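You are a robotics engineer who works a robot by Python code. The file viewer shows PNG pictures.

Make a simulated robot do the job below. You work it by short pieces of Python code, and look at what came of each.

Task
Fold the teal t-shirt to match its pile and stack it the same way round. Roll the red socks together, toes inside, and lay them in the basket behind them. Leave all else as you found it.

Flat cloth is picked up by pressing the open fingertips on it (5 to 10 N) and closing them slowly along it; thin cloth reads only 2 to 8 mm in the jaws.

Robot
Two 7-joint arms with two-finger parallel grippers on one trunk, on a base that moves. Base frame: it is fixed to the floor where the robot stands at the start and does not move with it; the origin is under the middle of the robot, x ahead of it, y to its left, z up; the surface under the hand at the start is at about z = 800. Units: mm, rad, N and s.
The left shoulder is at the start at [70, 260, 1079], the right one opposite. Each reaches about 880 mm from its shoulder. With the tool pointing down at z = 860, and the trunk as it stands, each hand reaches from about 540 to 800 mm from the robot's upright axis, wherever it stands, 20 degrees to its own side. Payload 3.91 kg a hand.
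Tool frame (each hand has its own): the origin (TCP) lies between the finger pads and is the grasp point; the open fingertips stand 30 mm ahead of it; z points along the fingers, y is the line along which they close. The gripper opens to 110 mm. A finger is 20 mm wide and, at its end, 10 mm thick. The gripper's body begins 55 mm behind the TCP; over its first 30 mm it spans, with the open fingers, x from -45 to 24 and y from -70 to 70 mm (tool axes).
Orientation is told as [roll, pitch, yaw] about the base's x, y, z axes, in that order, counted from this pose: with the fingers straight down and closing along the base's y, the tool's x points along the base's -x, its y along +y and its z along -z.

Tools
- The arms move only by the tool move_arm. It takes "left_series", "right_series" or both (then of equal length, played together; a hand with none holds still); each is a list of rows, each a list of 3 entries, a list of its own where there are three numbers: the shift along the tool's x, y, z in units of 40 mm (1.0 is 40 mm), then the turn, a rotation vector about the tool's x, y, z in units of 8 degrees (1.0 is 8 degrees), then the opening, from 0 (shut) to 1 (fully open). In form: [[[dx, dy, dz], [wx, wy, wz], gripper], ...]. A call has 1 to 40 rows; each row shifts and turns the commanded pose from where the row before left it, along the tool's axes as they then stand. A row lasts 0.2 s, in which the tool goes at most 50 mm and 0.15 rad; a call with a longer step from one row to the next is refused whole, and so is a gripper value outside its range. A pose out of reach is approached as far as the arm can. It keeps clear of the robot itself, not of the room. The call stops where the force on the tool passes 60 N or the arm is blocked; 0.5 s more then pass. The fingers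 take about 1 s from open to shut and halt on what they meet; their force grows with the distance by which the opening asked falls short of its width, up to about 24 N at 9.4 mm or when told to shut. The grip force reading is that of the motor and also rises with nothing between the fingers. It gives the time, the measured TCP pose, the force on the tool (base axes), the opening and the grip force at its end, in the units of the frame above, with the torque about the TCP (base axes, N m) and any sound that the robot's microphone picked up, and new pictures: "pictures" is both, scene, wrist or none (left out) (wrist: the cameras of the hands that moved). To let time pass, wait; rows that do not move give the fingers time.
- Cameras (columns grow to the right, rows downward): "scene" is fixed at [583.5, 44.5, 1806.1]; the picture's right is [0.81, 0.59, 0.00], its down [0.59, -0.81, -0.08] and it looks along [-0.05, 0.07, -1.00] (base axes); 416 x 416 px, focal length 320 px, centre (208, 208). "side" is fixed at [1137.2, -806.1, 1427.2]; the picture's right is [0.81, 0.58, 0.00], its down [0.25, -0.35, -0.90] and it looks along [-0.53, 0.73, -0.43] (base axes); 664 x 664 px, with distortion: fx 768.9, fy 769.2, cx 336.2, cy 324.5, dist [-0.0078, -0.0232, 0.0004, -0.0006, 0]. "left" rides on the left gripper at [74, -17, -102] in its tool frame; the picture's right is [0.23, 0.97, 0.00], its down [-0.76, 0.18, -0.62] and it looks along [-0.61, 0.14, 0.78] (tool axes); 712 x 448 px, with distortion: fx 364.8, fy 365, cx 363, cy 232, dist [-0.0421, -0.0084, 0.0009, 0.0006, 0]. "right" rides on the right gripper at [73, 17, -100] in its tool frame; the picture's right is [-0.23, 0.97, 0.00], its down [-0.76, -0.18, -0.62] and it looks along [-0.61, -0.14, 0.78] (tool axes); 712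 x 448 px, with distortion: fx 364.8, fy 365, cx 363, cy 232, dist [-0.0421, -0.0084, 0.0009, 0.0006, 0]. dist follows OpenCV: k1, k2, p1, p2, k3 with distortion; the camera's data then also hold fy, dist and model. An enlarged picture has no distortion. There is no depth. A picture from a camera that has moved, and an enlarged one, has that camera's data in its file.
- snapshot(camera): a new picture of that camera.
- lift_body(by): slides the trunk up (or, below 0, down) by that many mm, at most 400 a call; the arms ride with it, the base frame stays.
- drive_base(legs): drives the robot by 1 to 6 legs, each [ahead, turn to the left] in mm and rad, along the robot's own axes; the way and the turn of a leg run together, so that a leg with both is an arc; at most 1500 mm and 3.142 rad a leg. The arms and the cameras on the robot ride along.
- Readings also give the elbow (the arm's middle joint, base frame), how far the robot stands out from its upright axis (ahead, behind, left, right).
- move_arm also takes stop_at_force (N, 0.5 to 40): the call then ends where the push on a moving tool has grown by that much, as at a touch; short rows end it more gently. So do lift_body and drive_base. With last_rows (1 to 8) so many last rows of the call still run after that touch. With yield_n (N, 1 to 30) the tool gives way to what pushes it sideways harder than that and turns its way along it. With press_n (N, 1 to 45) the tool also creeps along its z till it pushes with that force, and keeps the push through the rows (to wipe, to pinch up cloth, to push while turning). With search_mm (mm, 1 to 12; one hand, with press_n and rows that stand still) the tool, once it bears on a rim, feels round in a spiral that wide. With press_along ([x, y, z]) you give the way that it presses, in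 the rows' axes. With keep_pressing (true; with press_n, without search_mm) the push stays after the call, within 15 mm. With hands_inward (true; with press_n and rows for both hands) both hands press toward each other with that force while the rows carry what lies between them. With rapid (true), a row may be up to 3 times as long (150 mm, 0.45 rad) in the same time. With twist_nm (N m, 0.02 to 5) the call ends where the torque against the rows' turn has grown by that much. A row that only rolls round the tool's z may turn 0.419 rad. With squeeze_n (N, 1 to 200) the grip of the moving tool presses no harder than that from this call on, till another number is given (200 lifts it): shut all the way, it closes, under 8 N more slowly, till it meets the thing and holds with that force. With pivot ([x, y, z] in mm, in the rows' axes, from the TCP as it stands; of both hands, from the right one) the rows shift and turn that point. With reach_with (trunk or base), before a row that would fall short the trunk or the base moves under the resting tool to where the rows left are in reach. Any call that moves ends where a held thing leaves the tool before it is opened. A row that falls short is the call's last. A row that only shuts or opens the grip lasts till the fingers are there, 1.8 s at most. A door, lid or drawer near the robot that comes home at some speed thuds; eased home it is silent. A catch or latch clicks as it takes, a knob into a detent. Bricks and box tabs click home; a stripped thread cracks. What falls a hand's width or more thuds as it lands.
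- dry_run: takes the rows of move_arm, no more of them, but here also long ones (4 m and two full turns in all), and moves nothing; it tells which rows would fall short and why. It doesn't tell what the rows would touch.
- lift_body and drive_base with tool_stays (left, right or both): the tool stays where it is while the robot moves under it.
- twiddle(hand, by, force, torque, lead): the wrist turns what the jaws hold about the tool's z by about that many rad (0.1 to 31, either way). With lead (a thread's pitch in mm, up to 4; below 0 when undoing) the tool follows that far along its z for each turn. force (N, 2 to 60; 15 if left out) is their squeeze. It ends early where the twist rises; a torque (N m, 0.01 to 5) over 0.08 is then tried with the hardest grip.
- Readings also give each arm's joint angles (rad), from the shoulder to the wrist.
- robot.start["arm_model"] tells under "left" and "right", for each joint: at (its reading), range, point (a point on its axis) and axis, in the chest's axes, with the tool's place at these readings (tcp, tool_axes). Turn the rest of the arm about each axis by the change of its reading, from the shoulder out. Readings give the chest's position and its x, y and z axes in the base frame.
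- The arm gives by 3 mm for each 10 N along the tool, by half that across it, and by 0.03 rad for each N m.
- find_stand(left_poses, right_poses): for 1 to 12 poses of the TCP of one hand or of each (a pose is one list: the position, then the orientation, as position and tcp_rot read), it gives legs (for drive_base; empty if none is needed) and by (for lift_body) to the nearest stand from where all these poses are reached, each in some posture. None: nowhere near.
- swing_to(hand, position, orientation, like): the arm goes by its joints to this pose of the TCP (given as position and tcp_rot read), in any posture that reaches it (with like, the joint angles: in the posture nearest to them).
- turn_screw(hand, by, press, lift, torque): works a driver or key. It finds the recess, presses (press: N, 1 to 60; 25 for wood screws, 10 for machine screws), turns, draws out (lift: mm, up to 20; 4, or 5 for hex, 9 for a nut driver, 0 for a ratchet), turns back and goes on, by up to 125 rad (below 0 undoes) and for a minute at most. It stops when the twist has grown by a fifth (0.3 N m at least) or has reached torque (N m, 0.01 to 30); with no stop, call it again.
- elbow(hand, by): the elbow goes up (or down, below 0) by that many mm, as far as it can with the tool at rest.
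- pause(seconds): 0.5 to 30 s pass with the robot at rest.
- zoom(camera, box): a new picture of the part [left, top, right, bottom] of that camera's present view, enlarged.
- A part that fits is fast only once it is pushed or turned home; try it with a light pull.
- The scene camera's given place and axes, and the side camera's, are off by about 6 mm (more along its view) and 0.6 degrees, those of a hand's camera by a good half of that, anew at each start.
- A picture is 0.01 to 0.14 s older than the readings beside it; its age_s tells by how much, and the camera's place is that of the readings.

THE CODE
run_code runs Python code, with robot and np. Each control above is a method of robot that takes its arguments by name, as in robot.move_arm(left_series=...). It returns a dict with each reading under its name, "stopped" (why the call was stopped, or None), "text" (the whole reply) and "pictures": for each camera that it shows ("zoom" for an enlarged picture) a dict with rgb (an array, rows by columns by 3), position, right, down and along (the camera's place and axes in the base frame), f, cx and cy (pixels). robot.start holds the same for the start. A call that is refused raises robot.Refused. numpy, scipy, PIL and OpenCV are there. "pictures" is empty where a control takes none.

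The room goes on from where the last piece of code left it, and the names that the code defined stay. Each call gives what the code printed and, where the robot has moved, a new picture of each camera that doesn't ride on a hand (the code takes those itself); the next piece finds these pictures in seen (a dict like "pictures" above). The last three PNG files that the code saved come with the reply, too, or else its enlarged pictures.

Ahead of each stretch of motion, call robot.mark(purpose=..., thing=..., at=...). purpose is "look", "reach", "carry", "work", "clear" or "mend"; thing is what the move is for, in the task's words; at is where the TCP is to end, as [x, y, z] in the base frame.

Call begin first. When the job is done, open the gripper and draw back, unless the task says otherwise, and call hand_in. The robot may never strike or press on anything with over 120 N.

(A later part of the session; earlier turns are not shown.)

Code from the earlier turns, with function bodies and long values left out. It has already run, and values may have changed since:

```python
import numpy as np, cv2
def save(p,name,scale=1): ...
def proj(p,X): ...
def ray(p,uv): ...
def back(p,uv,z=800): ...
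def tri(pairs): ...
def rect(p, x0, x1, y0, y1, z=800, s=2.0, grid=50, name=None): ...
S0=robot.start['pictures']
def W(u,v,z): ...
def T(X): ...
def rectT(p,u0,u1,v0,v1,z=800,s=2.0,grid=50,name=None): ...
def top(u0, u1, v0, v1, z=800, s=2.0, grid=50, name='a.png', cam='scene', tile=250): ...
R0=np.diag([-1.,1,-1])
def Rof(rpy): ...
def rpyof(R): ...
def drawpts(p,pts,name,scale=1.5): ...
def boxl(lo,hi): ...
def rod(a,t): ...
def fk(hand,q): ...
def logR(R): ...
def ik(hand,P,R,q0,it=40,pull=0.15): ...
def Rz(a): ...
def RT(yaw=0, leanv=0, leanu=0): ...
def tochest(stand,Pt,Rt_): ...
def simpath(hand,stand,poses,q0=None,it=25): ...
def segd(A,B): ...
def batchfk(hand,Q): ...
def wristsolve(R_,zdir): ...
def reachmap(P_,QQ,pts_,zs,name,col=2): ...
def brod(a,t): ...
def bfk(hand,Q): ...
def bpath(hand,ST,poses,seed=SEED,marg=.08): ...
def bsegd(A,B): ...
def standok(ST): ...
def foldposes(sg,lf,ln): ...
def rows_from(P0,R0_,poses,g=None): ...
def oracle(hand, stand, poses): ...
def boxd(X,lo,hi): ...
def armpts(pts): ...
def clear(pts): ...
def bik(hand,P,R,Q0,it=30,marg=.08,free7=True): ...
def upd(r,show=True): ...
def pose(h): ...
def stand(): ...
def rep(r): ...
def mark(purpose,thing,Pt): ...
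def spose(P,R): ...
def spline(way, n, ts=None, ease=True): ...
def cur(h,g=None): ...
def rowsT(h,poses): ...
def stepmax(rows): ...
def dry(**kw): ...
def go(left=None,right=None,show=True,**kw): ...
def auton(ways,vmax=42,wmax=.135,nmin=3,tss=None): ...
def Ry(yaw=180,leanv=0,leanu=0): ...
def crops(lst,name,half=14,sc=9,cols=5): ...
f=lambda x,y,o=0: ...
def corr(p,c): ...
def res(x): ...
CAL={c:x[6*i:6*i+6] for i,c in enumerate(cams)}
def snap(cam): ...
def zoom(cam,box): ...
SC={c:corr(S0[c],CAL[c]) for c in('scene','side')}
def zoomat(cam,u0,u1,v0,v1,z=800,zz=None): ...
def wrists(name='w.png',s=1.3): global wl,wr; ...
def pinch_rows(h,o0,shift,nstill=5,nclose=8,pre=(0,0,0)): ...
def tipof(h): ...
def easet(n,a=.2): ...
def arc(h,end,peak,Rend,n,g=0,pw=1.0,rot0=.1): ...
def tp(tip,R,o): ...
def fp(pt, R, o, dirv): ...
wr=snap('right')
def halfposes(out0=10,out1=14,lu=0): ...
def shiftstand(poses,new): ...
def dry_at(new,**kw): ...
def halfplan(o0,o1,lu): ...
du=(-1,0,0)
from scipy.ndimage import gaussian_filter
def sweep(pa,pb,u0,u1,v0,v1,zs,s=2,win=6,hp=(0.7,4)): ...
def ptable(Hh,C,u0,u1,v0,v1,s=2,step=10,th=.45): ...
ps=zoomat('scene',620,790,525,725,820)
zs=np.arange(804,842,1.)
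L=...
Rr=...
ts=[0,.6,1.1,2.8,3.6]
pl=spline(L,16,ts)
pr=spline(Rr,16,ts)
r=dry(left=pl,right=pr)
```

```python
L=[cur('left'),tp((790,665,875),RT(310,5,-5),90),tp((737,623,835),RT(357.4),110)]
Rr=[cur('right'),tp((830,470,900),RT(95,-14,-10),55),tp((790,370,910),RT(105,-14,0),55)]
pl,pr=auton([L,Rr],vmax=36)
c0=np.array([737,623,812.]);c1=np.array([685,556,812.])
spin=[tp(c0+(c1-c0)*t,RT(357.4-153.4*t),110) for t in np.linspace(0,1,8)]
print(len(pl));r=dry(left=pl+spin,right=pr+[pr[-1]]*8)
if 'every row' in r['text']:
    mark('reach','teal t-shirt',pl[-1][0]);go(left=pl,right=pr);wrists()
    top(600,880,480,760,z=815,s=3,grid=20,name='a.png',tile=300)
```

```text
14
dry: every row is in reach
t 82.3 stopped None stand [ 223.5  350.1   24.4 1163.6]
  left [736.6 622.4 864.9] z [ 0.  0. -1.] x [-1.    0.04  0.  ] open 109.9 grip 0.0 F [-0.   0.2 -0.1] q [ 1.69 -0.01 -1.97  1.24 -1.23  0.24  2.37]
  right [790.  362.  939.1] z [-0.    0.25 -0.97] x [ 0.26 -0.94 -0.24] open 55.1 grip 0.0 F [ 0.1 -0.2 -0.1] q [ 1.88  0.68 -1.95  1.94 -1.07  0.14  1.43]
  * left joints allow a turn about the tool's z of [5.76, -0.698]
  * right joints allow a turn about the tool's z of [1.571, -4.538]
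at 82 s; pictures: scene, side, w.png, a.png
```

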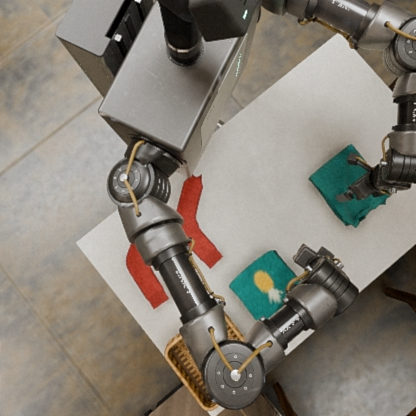

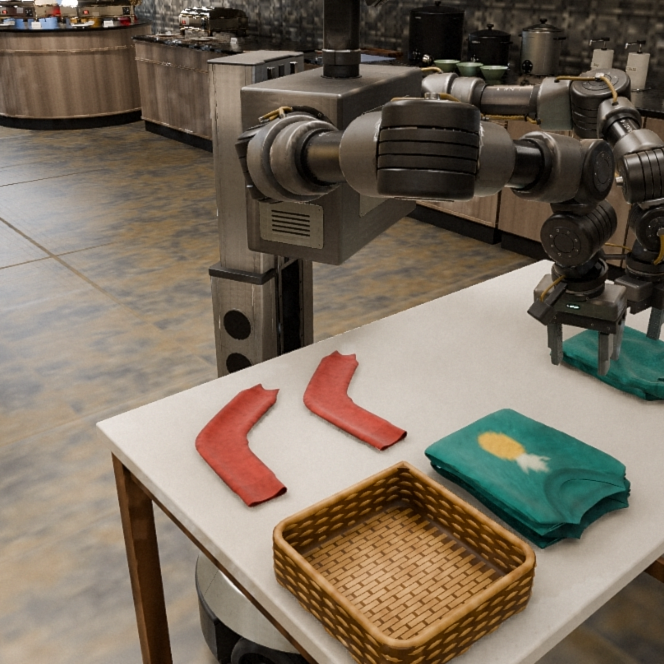

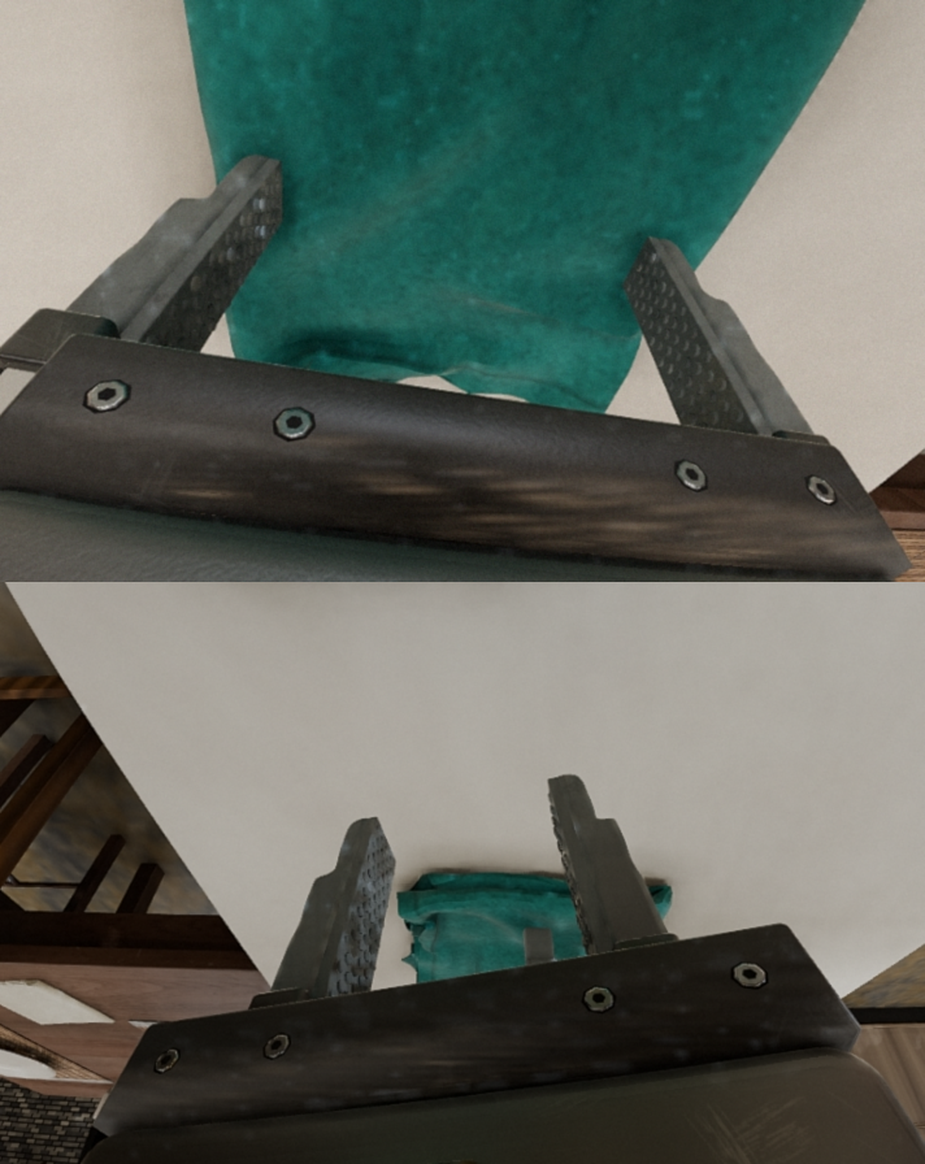

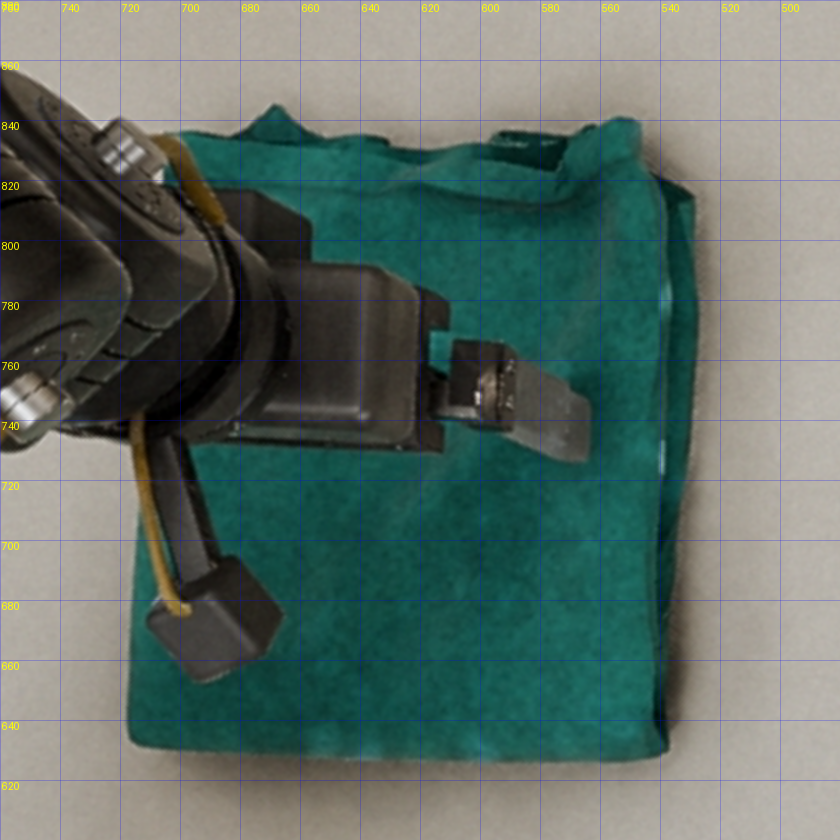

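```python
mark('work','teal t-shirt',(711,590,842))
go(left=spline([cur('left'),tp((736,623,819),RT(357.4),110)],2,ease=False),show=False)
z0=pose('left')[0][2]-30
c0=np.array([736,623,z0]);c1=np.array([685,556,z0])
def spinrows(t0,t1,n,z): return [tp(np.r_[(c0+(c1-c0)*t)[:2],z],RT(357.4-153.4*t),110) for t in t0+(t1-t0)*easet(n,.15)]
rows=[tp(c0,RT(357.4),110)]*4+spinrows(0,.45,11,z0);print(stepmax(rowsT('left',rows)))
go(left=rows,press_n=4);wrists()
top(540,900,420,780,z=815,s=2.5,grid=20,name='a.png',tile=200)
```

```text
(np.float64(3.8), np.float64(0.122))
t 86.4 stopped None stand [ 223.5  350.1   24.4 1163.6]
  left [712.6 592.2 841. ] z [ 0. -0. -1.] x [-0.31  0.95 -0.  ] open 109.6 grip 0.0 F [ 1.1 -0.1  3.4] q [ 1.74 -0.05 -2.12  1.4  -1.05  0.26  1.36]
  right [790.1 361.9 939. ] z [-0.    0.25 -0.97] x [ 0.26 -0.94 -0.24] open 55.1 grip 0.0 F [ 0.2  0.1 -0.1] q [ 1.88  0.68 -1.95  1.94 -1.07  0.14  1.43]
  * left joints allow a turn about the tool's z of [4.538, -1.745]
at 86 s; pictures: scene, side, w.png, a.png
```

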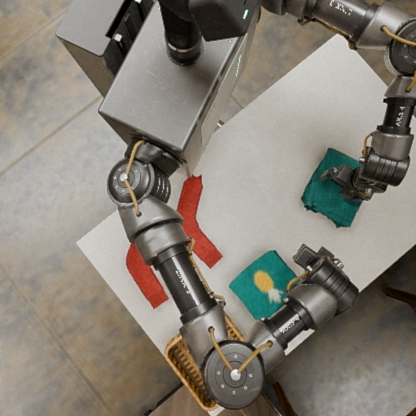

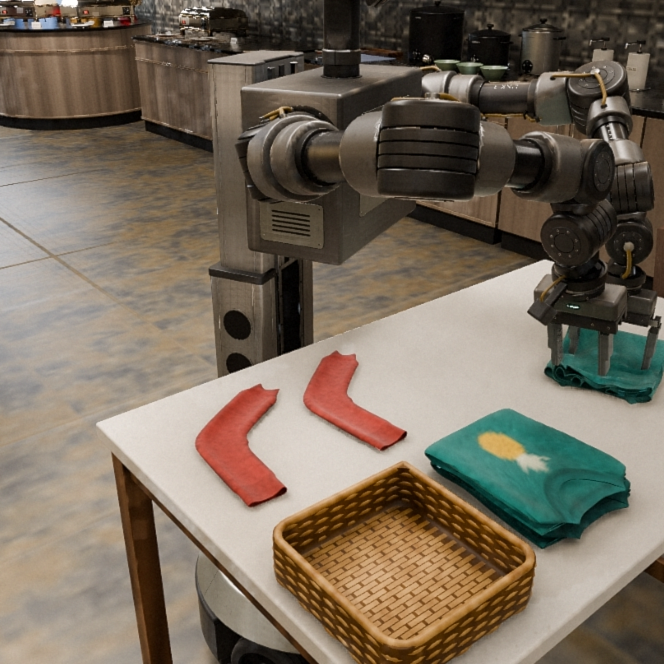

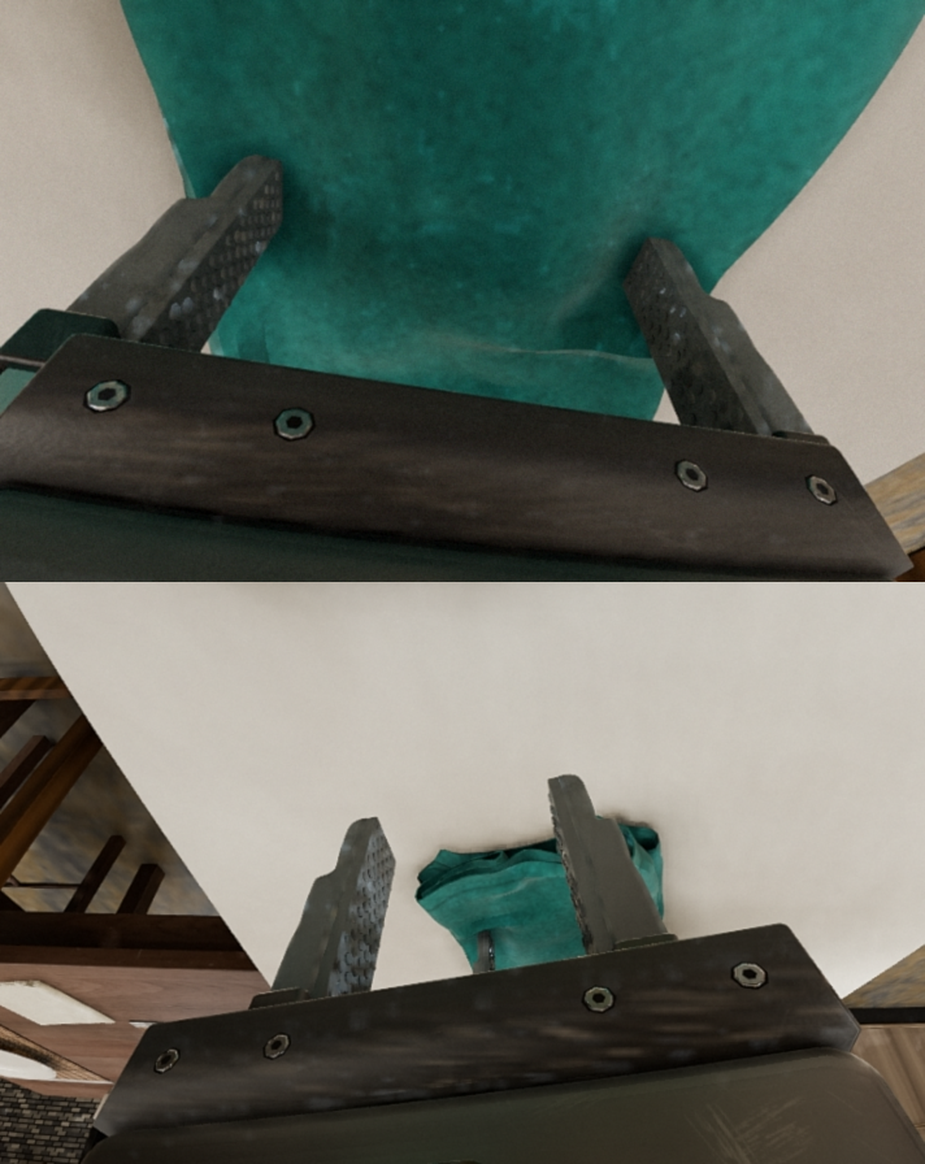

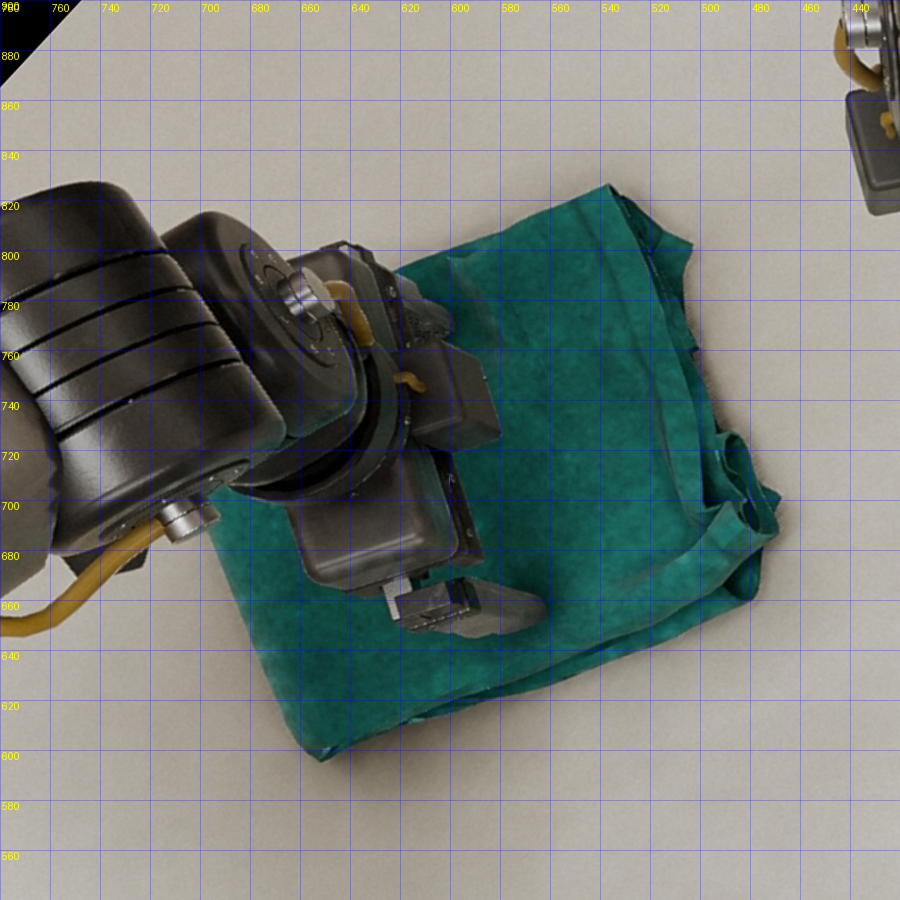

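```python
mark('work','teal t-shirt',(685,556,841))
rows=spinrows(.45,1,13,pose('left')[0][2]-30);print(stepmax(rowsT('left',rows)))
go(left=rows,press_n=4);wrists()
top(520,860,390,730,z=815,s=2.5,grid=20,name='a.png',tile=200)
save(zoom('side',[500,290,664,420]),'b.png',1.4)
```

```text
(np.float64(4.0), np.float64(0.128))
t 89.5 stopped None stand [ 223.5  350.1   24.4 1163.6]
  left [684.9 556.7 840.2] z [ 0.  0. -1.] x [0.91 0.41 0.  ] open 109.6 grip 0.1 F [-0.2 -0.   4.8] q [ 1.85 -0.14 -2.28  1.56 -0.82  0.28  0.14]
  right [789.8 362.1 939.3] z [-0.    0.25 -0.97] x [ 0.26 -0.94 -0.24] open 55.1 grip 0.0 F [ 0.3  0.2 -0.1] q [ 1.88  0.68 -1.95  1.94 -1.07  0.14  1.43]
  * left joints allow a turn about the tool's z of [3.316, -3.142]
at 90 s; pictures: scene, side, w.png, a.png, b.png
```

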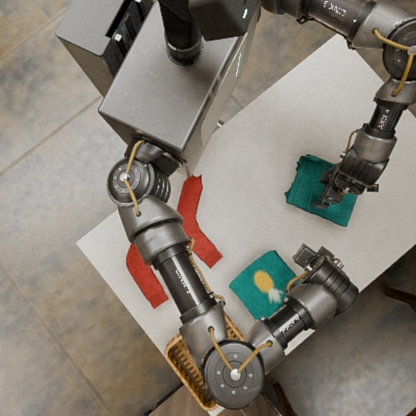

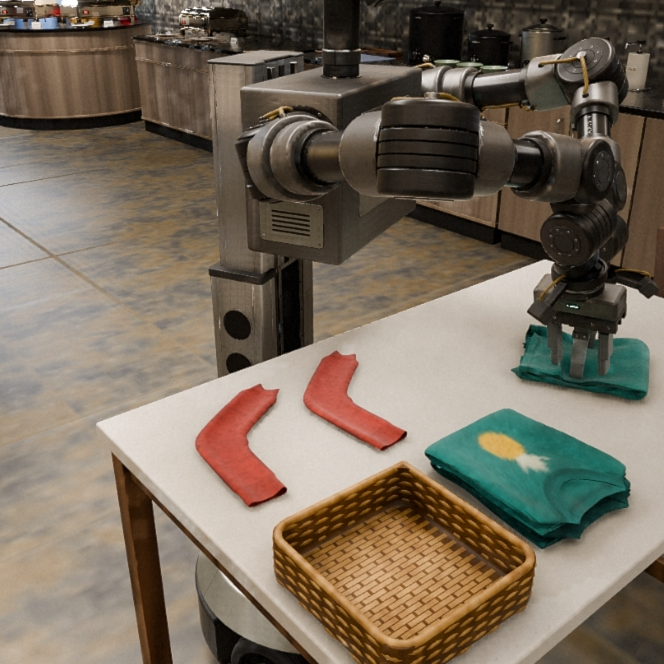

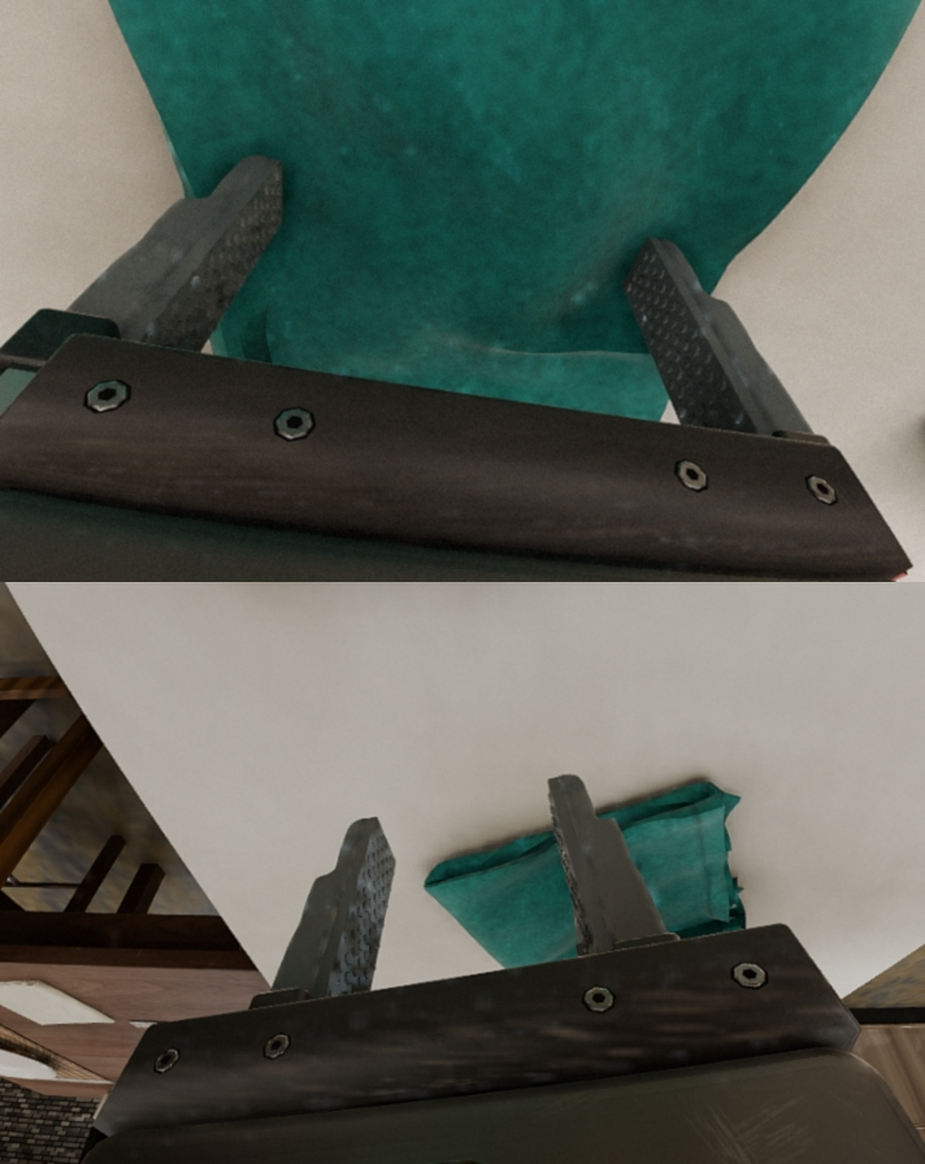

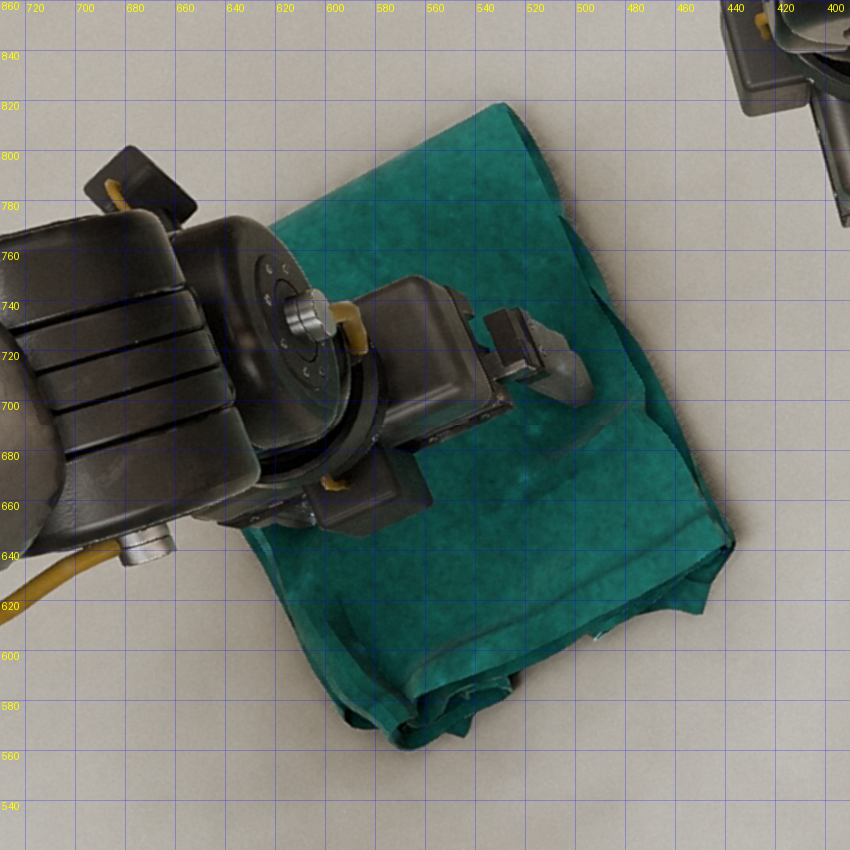

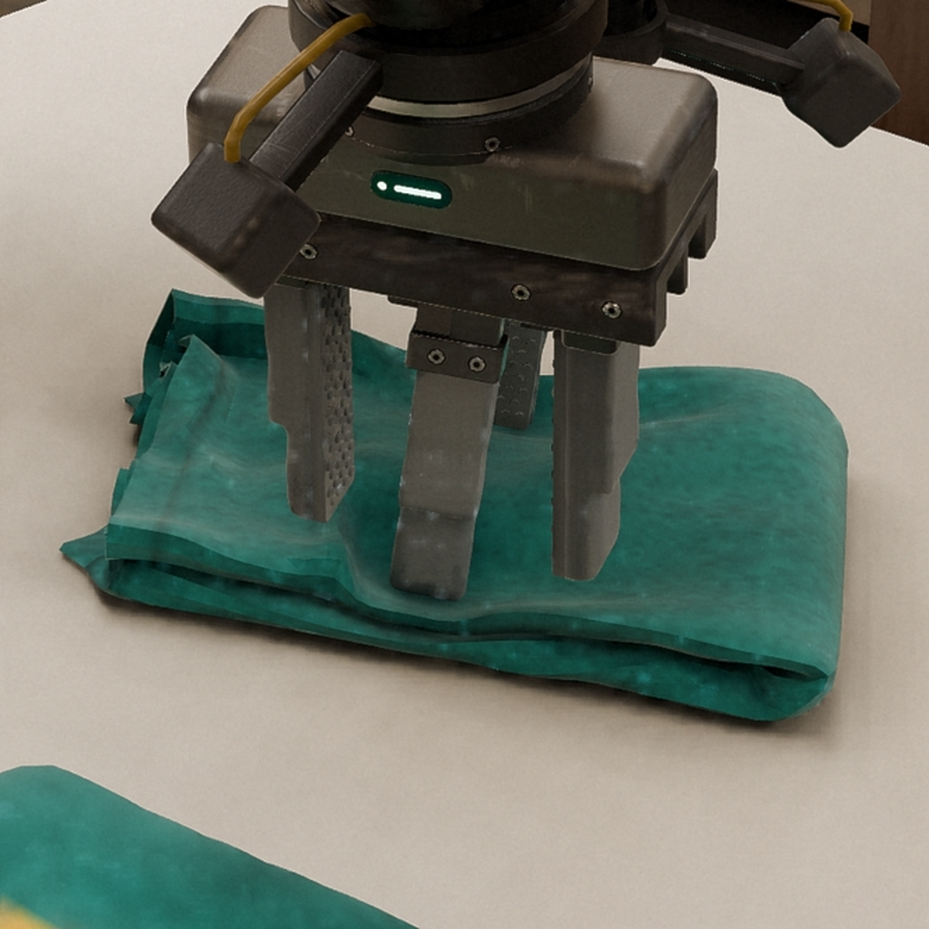

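```python
def frame(org,ang):
    Ra=Rz(np.radians(ang));o=np.array([org[0],org[1],0.])
    return lambda a,b,z,R,op: tp(o+Ra@np.array([a,b,z],float),Ra@R,op)
Fk=frame((778.5,604.7),27.5)
L=[cur('left'),tp((686,557,842),RT(206),110),Fk(-50,50,862,RT(235,7,4),75),Fk(-13,56,845,RT(270,7,8),44)]
Rr=[cur('right'),tp((800,390,905),RT(108,-12,2),52),Fk(-10,-110,875,RT(90,-10,6),46),Fk(-13,-56,845,RT(90,-7,8),44)]
pl,pr=auton([L,Rr],vmax=34,tss=[[0,.6,2.2,3.6]]*2)
ex=lambda s,y:[Fk(-13,s*56,806,RT(y,s*7,8),44),Fk(-30,s*56,809,RT(y,s*7,8),0),Fk(-45,s*56,900,RT(y,s*9,0),0),Fk(-110,s*56,1030,RT(y,s*10,-10),0),Fk(-110,s*56,1085,RT(y,s*10,-12),0)]
print(len(pl));r=dry(left=pl+ex(1,270),right=pr+ex(-1,90))
if 'every row' in r['text']:
    mark('reach','teal t-shirt',pl[-1][0]);go(left=pl,right=pr);wrists()
    top(520,860,390,730,z=815,s=2.5,grid=20,name='a.png',tile=200)
    save(zoom('side',[500,290,664,420]),'b.png',1.4)
```

```text
21
dry: every row is in reach
t 94.2 stopped None stand [ 223.5  350.1   24.4 1165.7]
  left [744.1 653.8 872.8] z [-0.07 -0.17 -0.98] x [-0.46  0.88 -0.12] open 43.9 grip 0.0 F [0.9 0.4 0.5] q [ 1.7   0.04 -2.04  1.1  -1.15  0.5   1.17]
  right [799.9 547.9 873.6] z [-0.17  0.04 -0.98] x [ 0.45 -0.88 -0.12] open 42.9 grip 0.0 F [0.2 0.1 0.1] q [ 1.72 -0.02 -2.11  1.03 -1.12  0.57  1.05]
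  * left joints allow a turn about the tool's z of [4.538, -1.92]
  * right joints allow a turn about the tool's z of [2.094, -4.363]
at 94 s; pictures: scene, side, w.png, a.png, b.png
```

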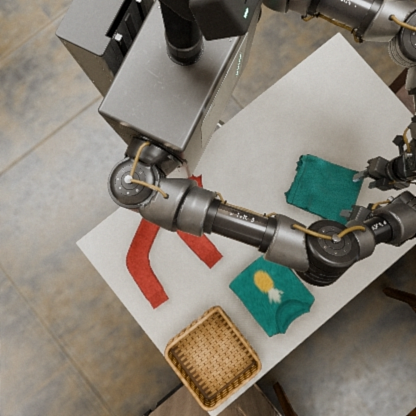

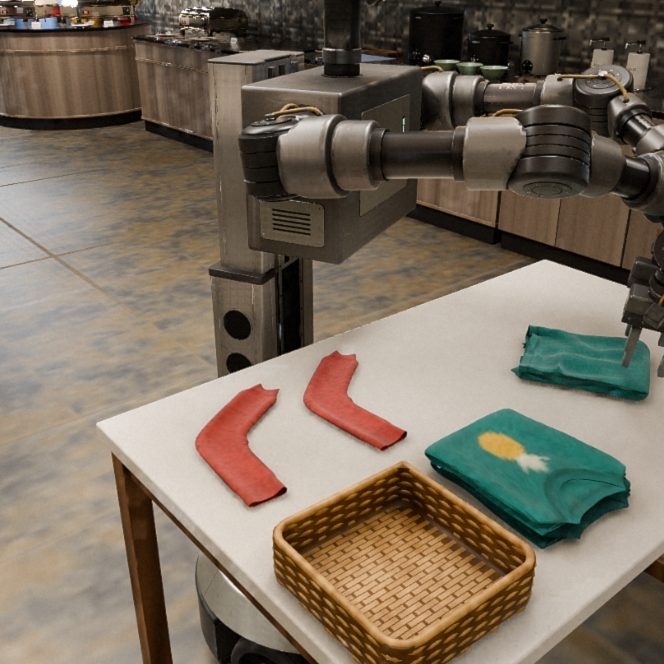

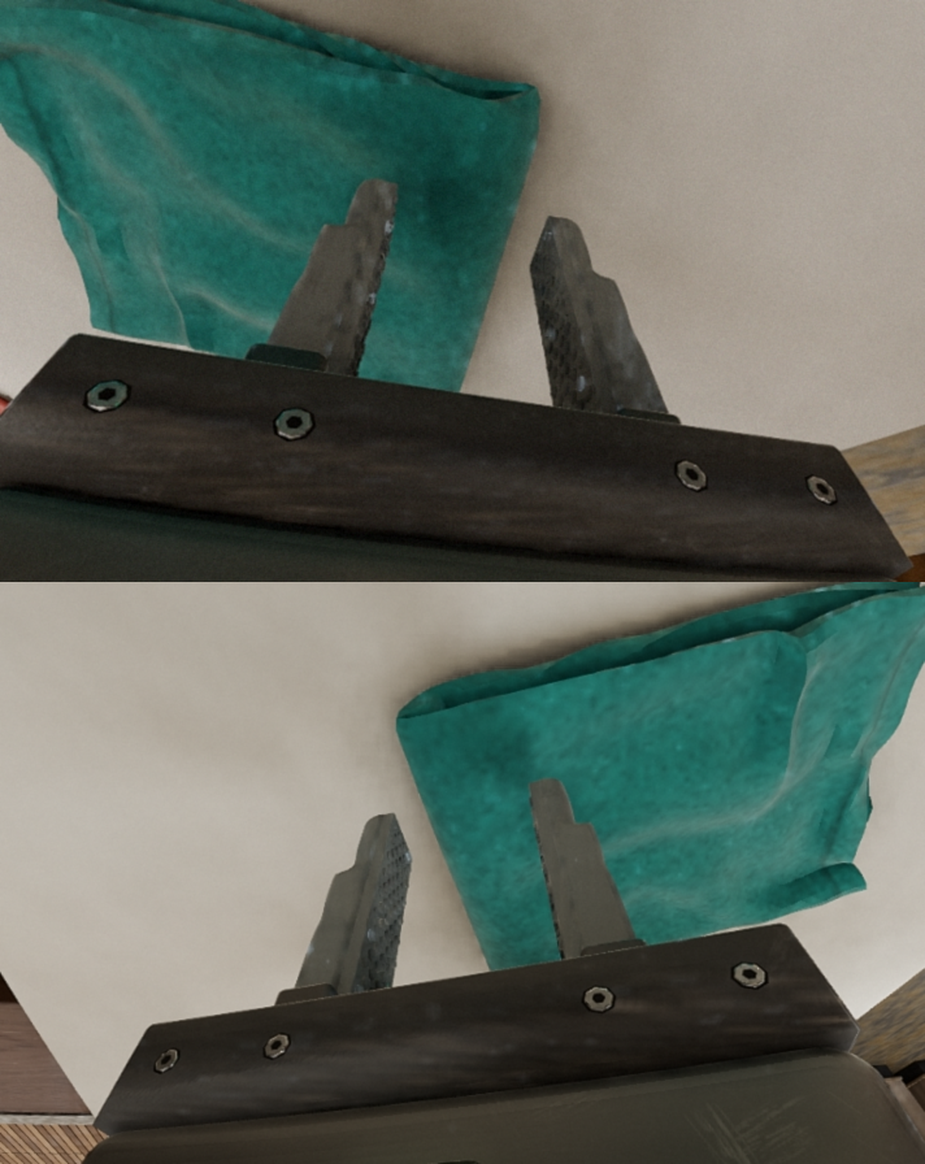

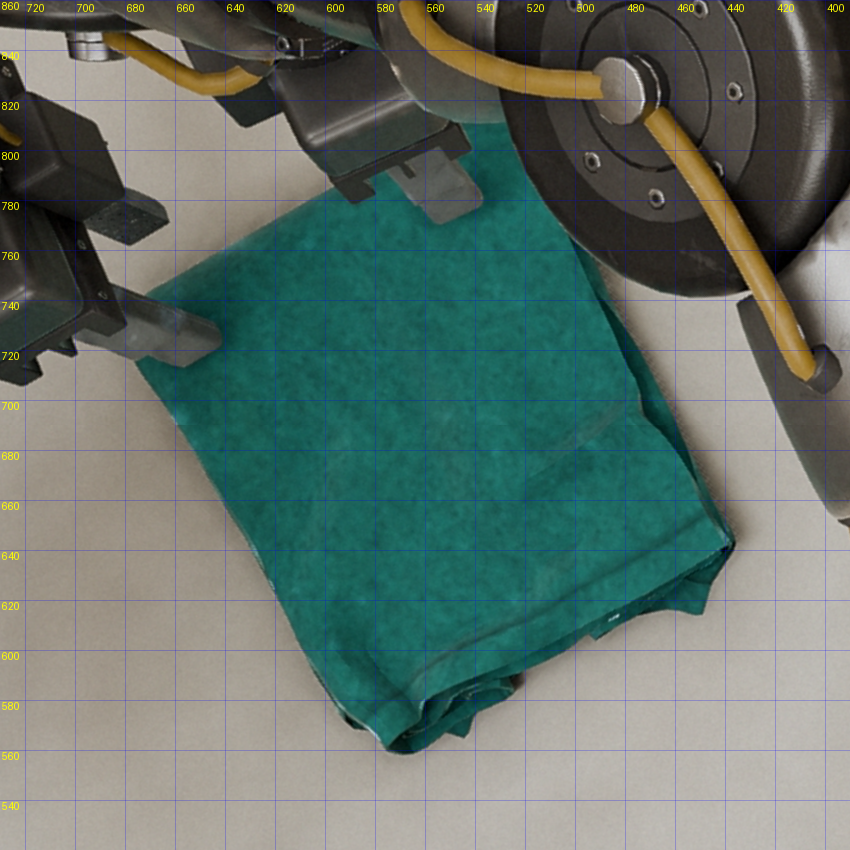

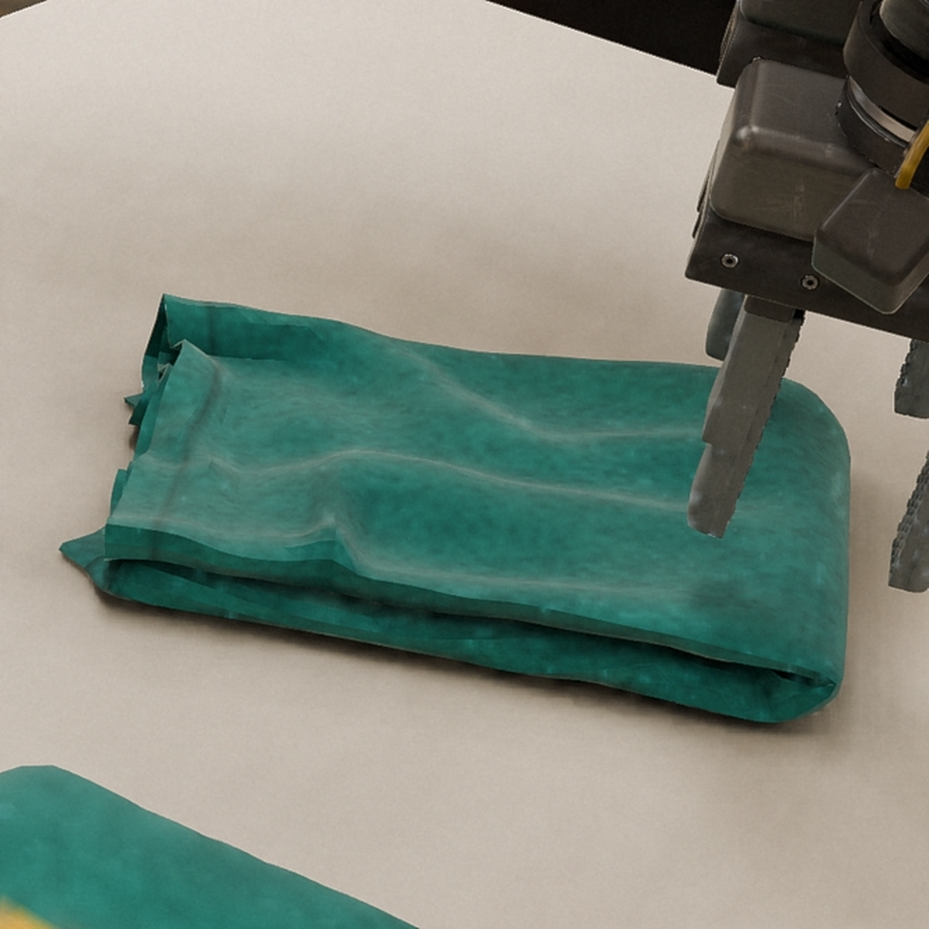

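```python
mark('work','teal t-shirt',Fk(-30,56,809,RT(270,7,8),0)[0])
pl=spline([cur('left'),Fk(-13,56,812,RT(270,7,8),44)],4);pr=spline([cur('right'),Fk(-13,-56,812,RT(90,-7,8),44)],4)
go(left=pl,right=pr,show=False)
sh=Rz(np.radians(27.5))@np.array([-np.cos(.14),0,np.sin(.14)])*19
r=go(left=pinch_rows('left',44,sh,nstill=4,nclose=7),right=pinch_rows('right',44,sh,nstill=4,nclose=7),press_n=6)
wrists();save(zoom('side',[500,290,664,420]),'b.png',1.4)
```

```text
t 98.3 stopped None stand [ 223.5  350.1   24.4 1165.7]
  left [725.5 641.7 839.1] z [-0.07 -0.18 -0.98] x [-0.46  0.88 -0.13] open 7.6 grip 23.1 F [ 2.  -1.3  5.9] q [ 1.64  0.08 -2.01  1.2  -1.12  0.39  1.22]
  right [778.6 539.7 837.8] z [-0.18  0.04 -0.98] x [ 0.46 -0.88 -0.12] open 7.9 grip 18.6 F [1.3 0.9 6.1] q [ 1.65  0.01 -2.08  1.12 -1.1   0.46  1.1 ]
  * left joints allow a turn about the tool's z of [4.538, -1.92]
  * right joints allow a turn about the tool's z of [2.094, -4.363]
at 98 s; pictures: scene, side, w.png, b.png
```

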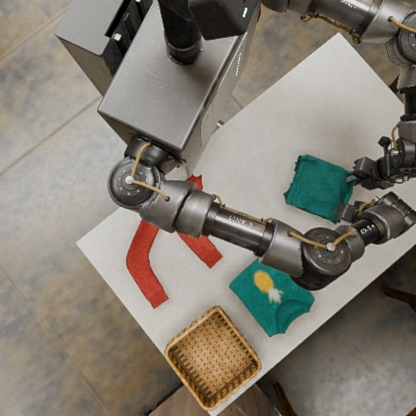

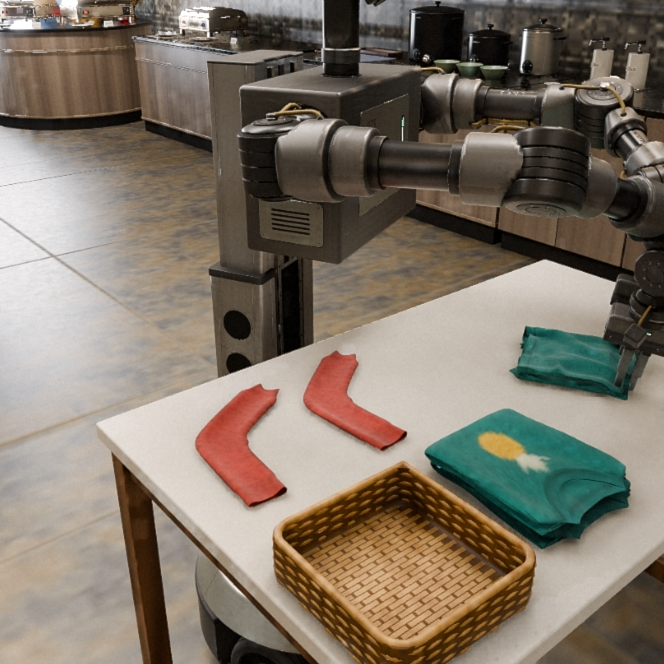

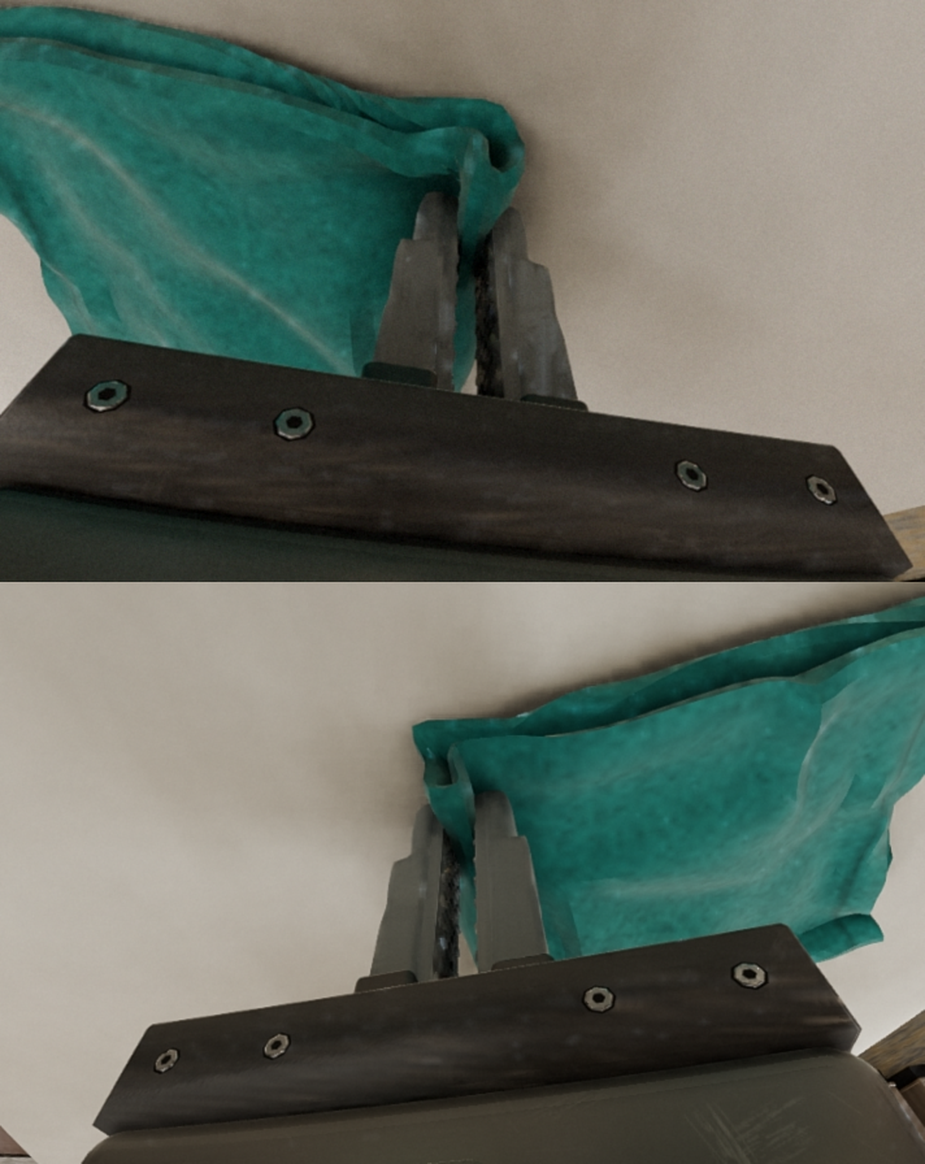

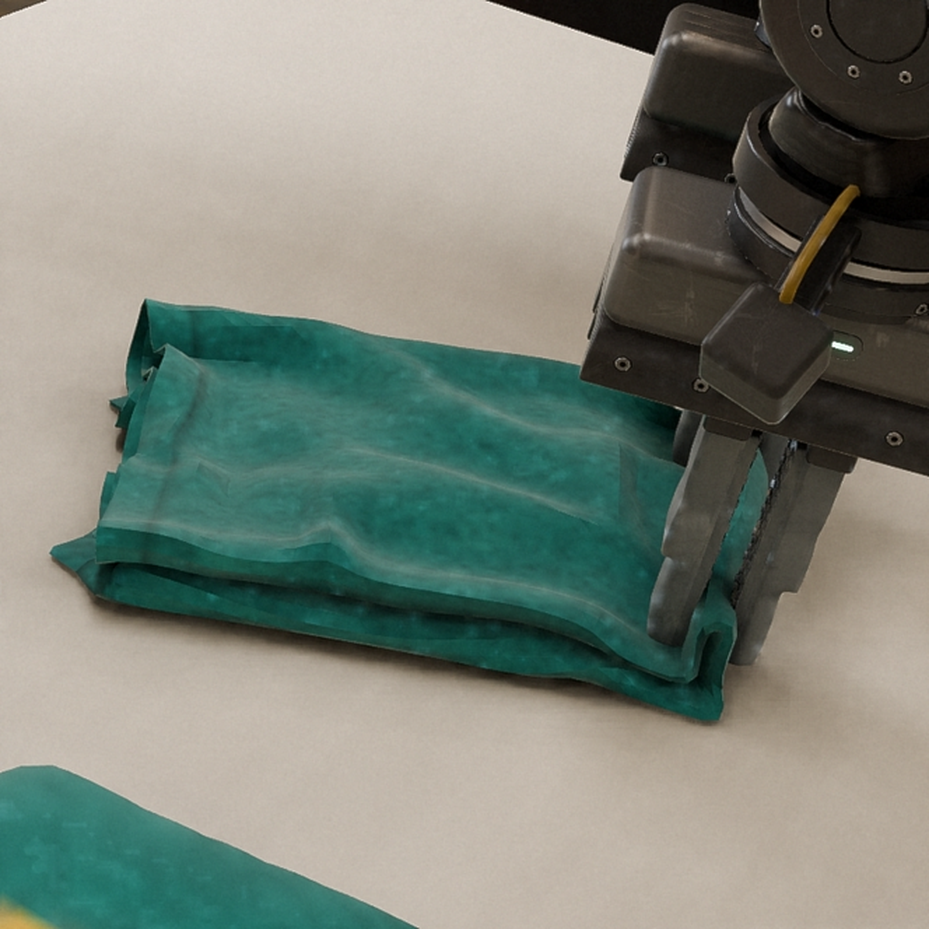

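```python
p0=SC['scene']
for nm,(u,v) in dict(tipL=(923,268),tipR=(922,170.5),nearL=(712,302),nearR=(712,132),near=(704,217),shL=(902,307),shR=(900,131)).items():
    uv=proj(S0['scene'],W(u,v,840));print(nm,np.round(T(back(p0,uv,826 if 'tip' in nm or 'sh' in nm else 826)),1))
ps=corr(robot.zoom(camera='side',box=[415,375,645,575])['pictures']['zoom'],CAL['side'])
for nm,(u,v),uv in [('collar L',(923,268),(908,561)),('collar R',(922,170.5),(712,708)),('pine',(769,221),(372,370)),('leaf',(832,196),(490,497))]:
    X,e=tri([(p0,proj(S0['scene'],W(u,v,840))),(ps,np.array(uv)/1.5)]);print(nm,np.round(T(X),1),np.round(e,1))
print('grip gap',np.linalg.norm(tipof('left')-tipof('right')))
Fp=frame((0,222),0)
def both(F,a,z,lu,out=9,op=0): return F(a,56,z,RT(270,out,lu),op),F(a,-56,z,RT(90,-out,lu),op)
lift=[both(Fk,-40,880,4),both(Fk,-45,980,-8),both(Fk,-20,1060,-15)]
dry(left=[x[0] for x in lift],right=[x[1] for x in lift])
lay=[both(Fp,860,1060,-15),both(Fp,945,1045,-20),both(Fp,900,1010,-25),both(Fp,800,935,-40),both(Fp,742,852,-55),both(Fp,690,862,-55,op=30)]
u0,v0,_,zc=stand()
for hd in(-6,-10,-14):
    print(hd,end=' ');dry_at((u0,v0,hd,zc),left=[x[0] for x in lay],right=[x[1] for x in lay])
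```

```text
tipL [934.9 269.6 826. ]
tipR [934.  170.4 826. ]
nearL [720. 304. 826.]
nearR [720.1 131.1 826. ]
near [711.9 217.6 826. ]
shL [913.5 309.3 826. ]
shR [911.6 130.2 826. ]
collar L [935.1 270.  827.3] [0.7 0.7]
collar R [934.8 171.1 826.7] [1.2 1.2]
pine [777.2 221.9 832.5] [0.8 0.8]
leaf [841.2 196.8 832. ] [0.9 0.9]
grip gap 107.6200222212312
dry: every row is in reach
-6 dry: left hand would fall short: row 5, 6 (row 5: joint 2, 5 at its end (1 is at the shoulder); short by 16.0 mm and 0.035 rad; the last pose is in reach with the trunk moved by 50.0 mm; with reach_with the robot looks for a place from which the rows are in reach)
right hand would fall short: row 5, 6 (row 5: the arm would meet the other arm; short by 5.0 mm and 0.017 rad; another posture of the arm reaches the last pose; with reach_with the robot looks for a place from which the rows are in reach)
-10 dry: left hand would fall short: row 5, 6 (row 5: joint 2, 5 at its end (1 is at the shoulder); short by 16.0 mm and 0.035 rad; the last pose is in reach with the trunk moved by 50.0 mm; with reach_with the robot looks for a place from which the rows are in reach)
-14 dry: left hand would fall short: row 5, 6 (row 5: joint 2, 5, 7 at its end (1 is at the shoulder); short by 16.0 mm and 0.035 rad; the last pose is in reach with the trunk moved by 50.0 mm; with reach_with the robot looks for a place from which the rows are in reach)
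at 98 s; pictures: scene, side, 293_zoom.png
```

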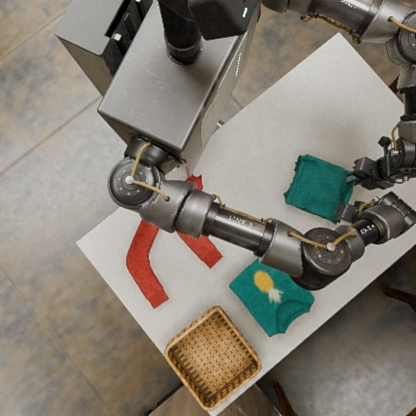

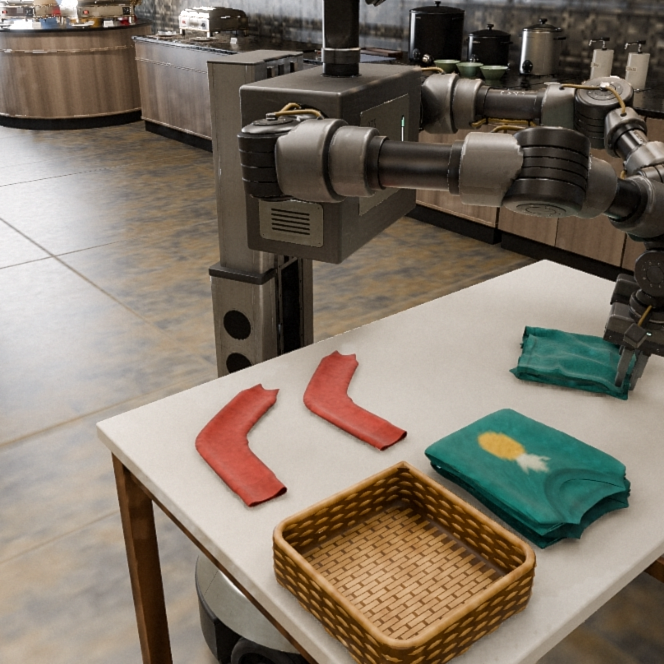

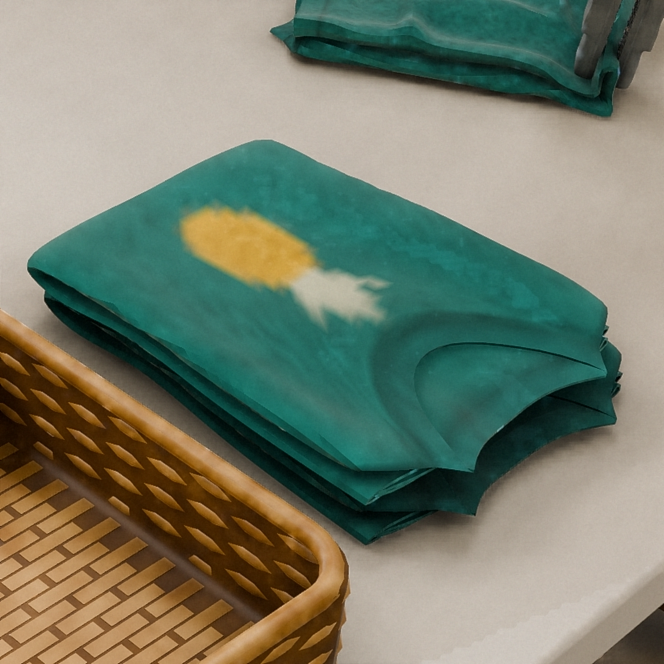

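```python
def RT2(yaw=0,leanv=0,leanu=0): return rod((0,1,0),np.radians(leanu))@rod((1,0,0),-np.radians(leanv))@Rz(np.radians(yaw))@R0
Fp=frame((0,219),0)
def both(F,a,z,lu,out=9,op=0,b=54.5): return F(a,b,z,RT2(270,out,lu),op),F(a,-b,z,RT2(90,-out,lu),op)
for hd in(-9,-13):
  for lu in(-45,-55):
    lay=[both(Fp,860,1060,-15),both(Fp,950,1045,-20),both(Fp,900,1010,-25),both(Fp,800,935,-38),both(Fp,742,852,lu),both(Fp,690,862,lu,op=30)]
    print(hd,lu,end=' ');dry_at((u0,v0,hd,zc),left=[x[0] for x in lay],right=[x[1] for x in lay])
```

```text
-9 -45 dry: every row is in reach
-9 -55 dry: left hand would fall short: row 5, 6 (row 5: joint 2, 5 at its end (1 is at the shoulder); short by 8.0 mm and 0.017 rad; the last pose is in reach with the trunk moved by 50.0 mm; with reach_with the robot looks for a place from which the rows are in reach)
right hand would fall short: row 6 (row 6: joint 3 at its end (1 is at the shoulder); short by 15.0 mm and 0.0 rad; another posture of the arm reaches the last pose; with reach_with the robot looks for a place from which the rows are in reach)
-13 -45 dry: every row is in reach
-13 -55 dry: left hand would fall short: row 5, 6 (row 5: joint 2, 5 at its end (1 is at the shoulder); short by 10.0 mm and 0.035 rad; the last pose is in reach with the trunk moved by 50.0 mm; with reach_with the robot looks for a place from which the rows are in reach)
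at 98 s; pictures: scene, side
```

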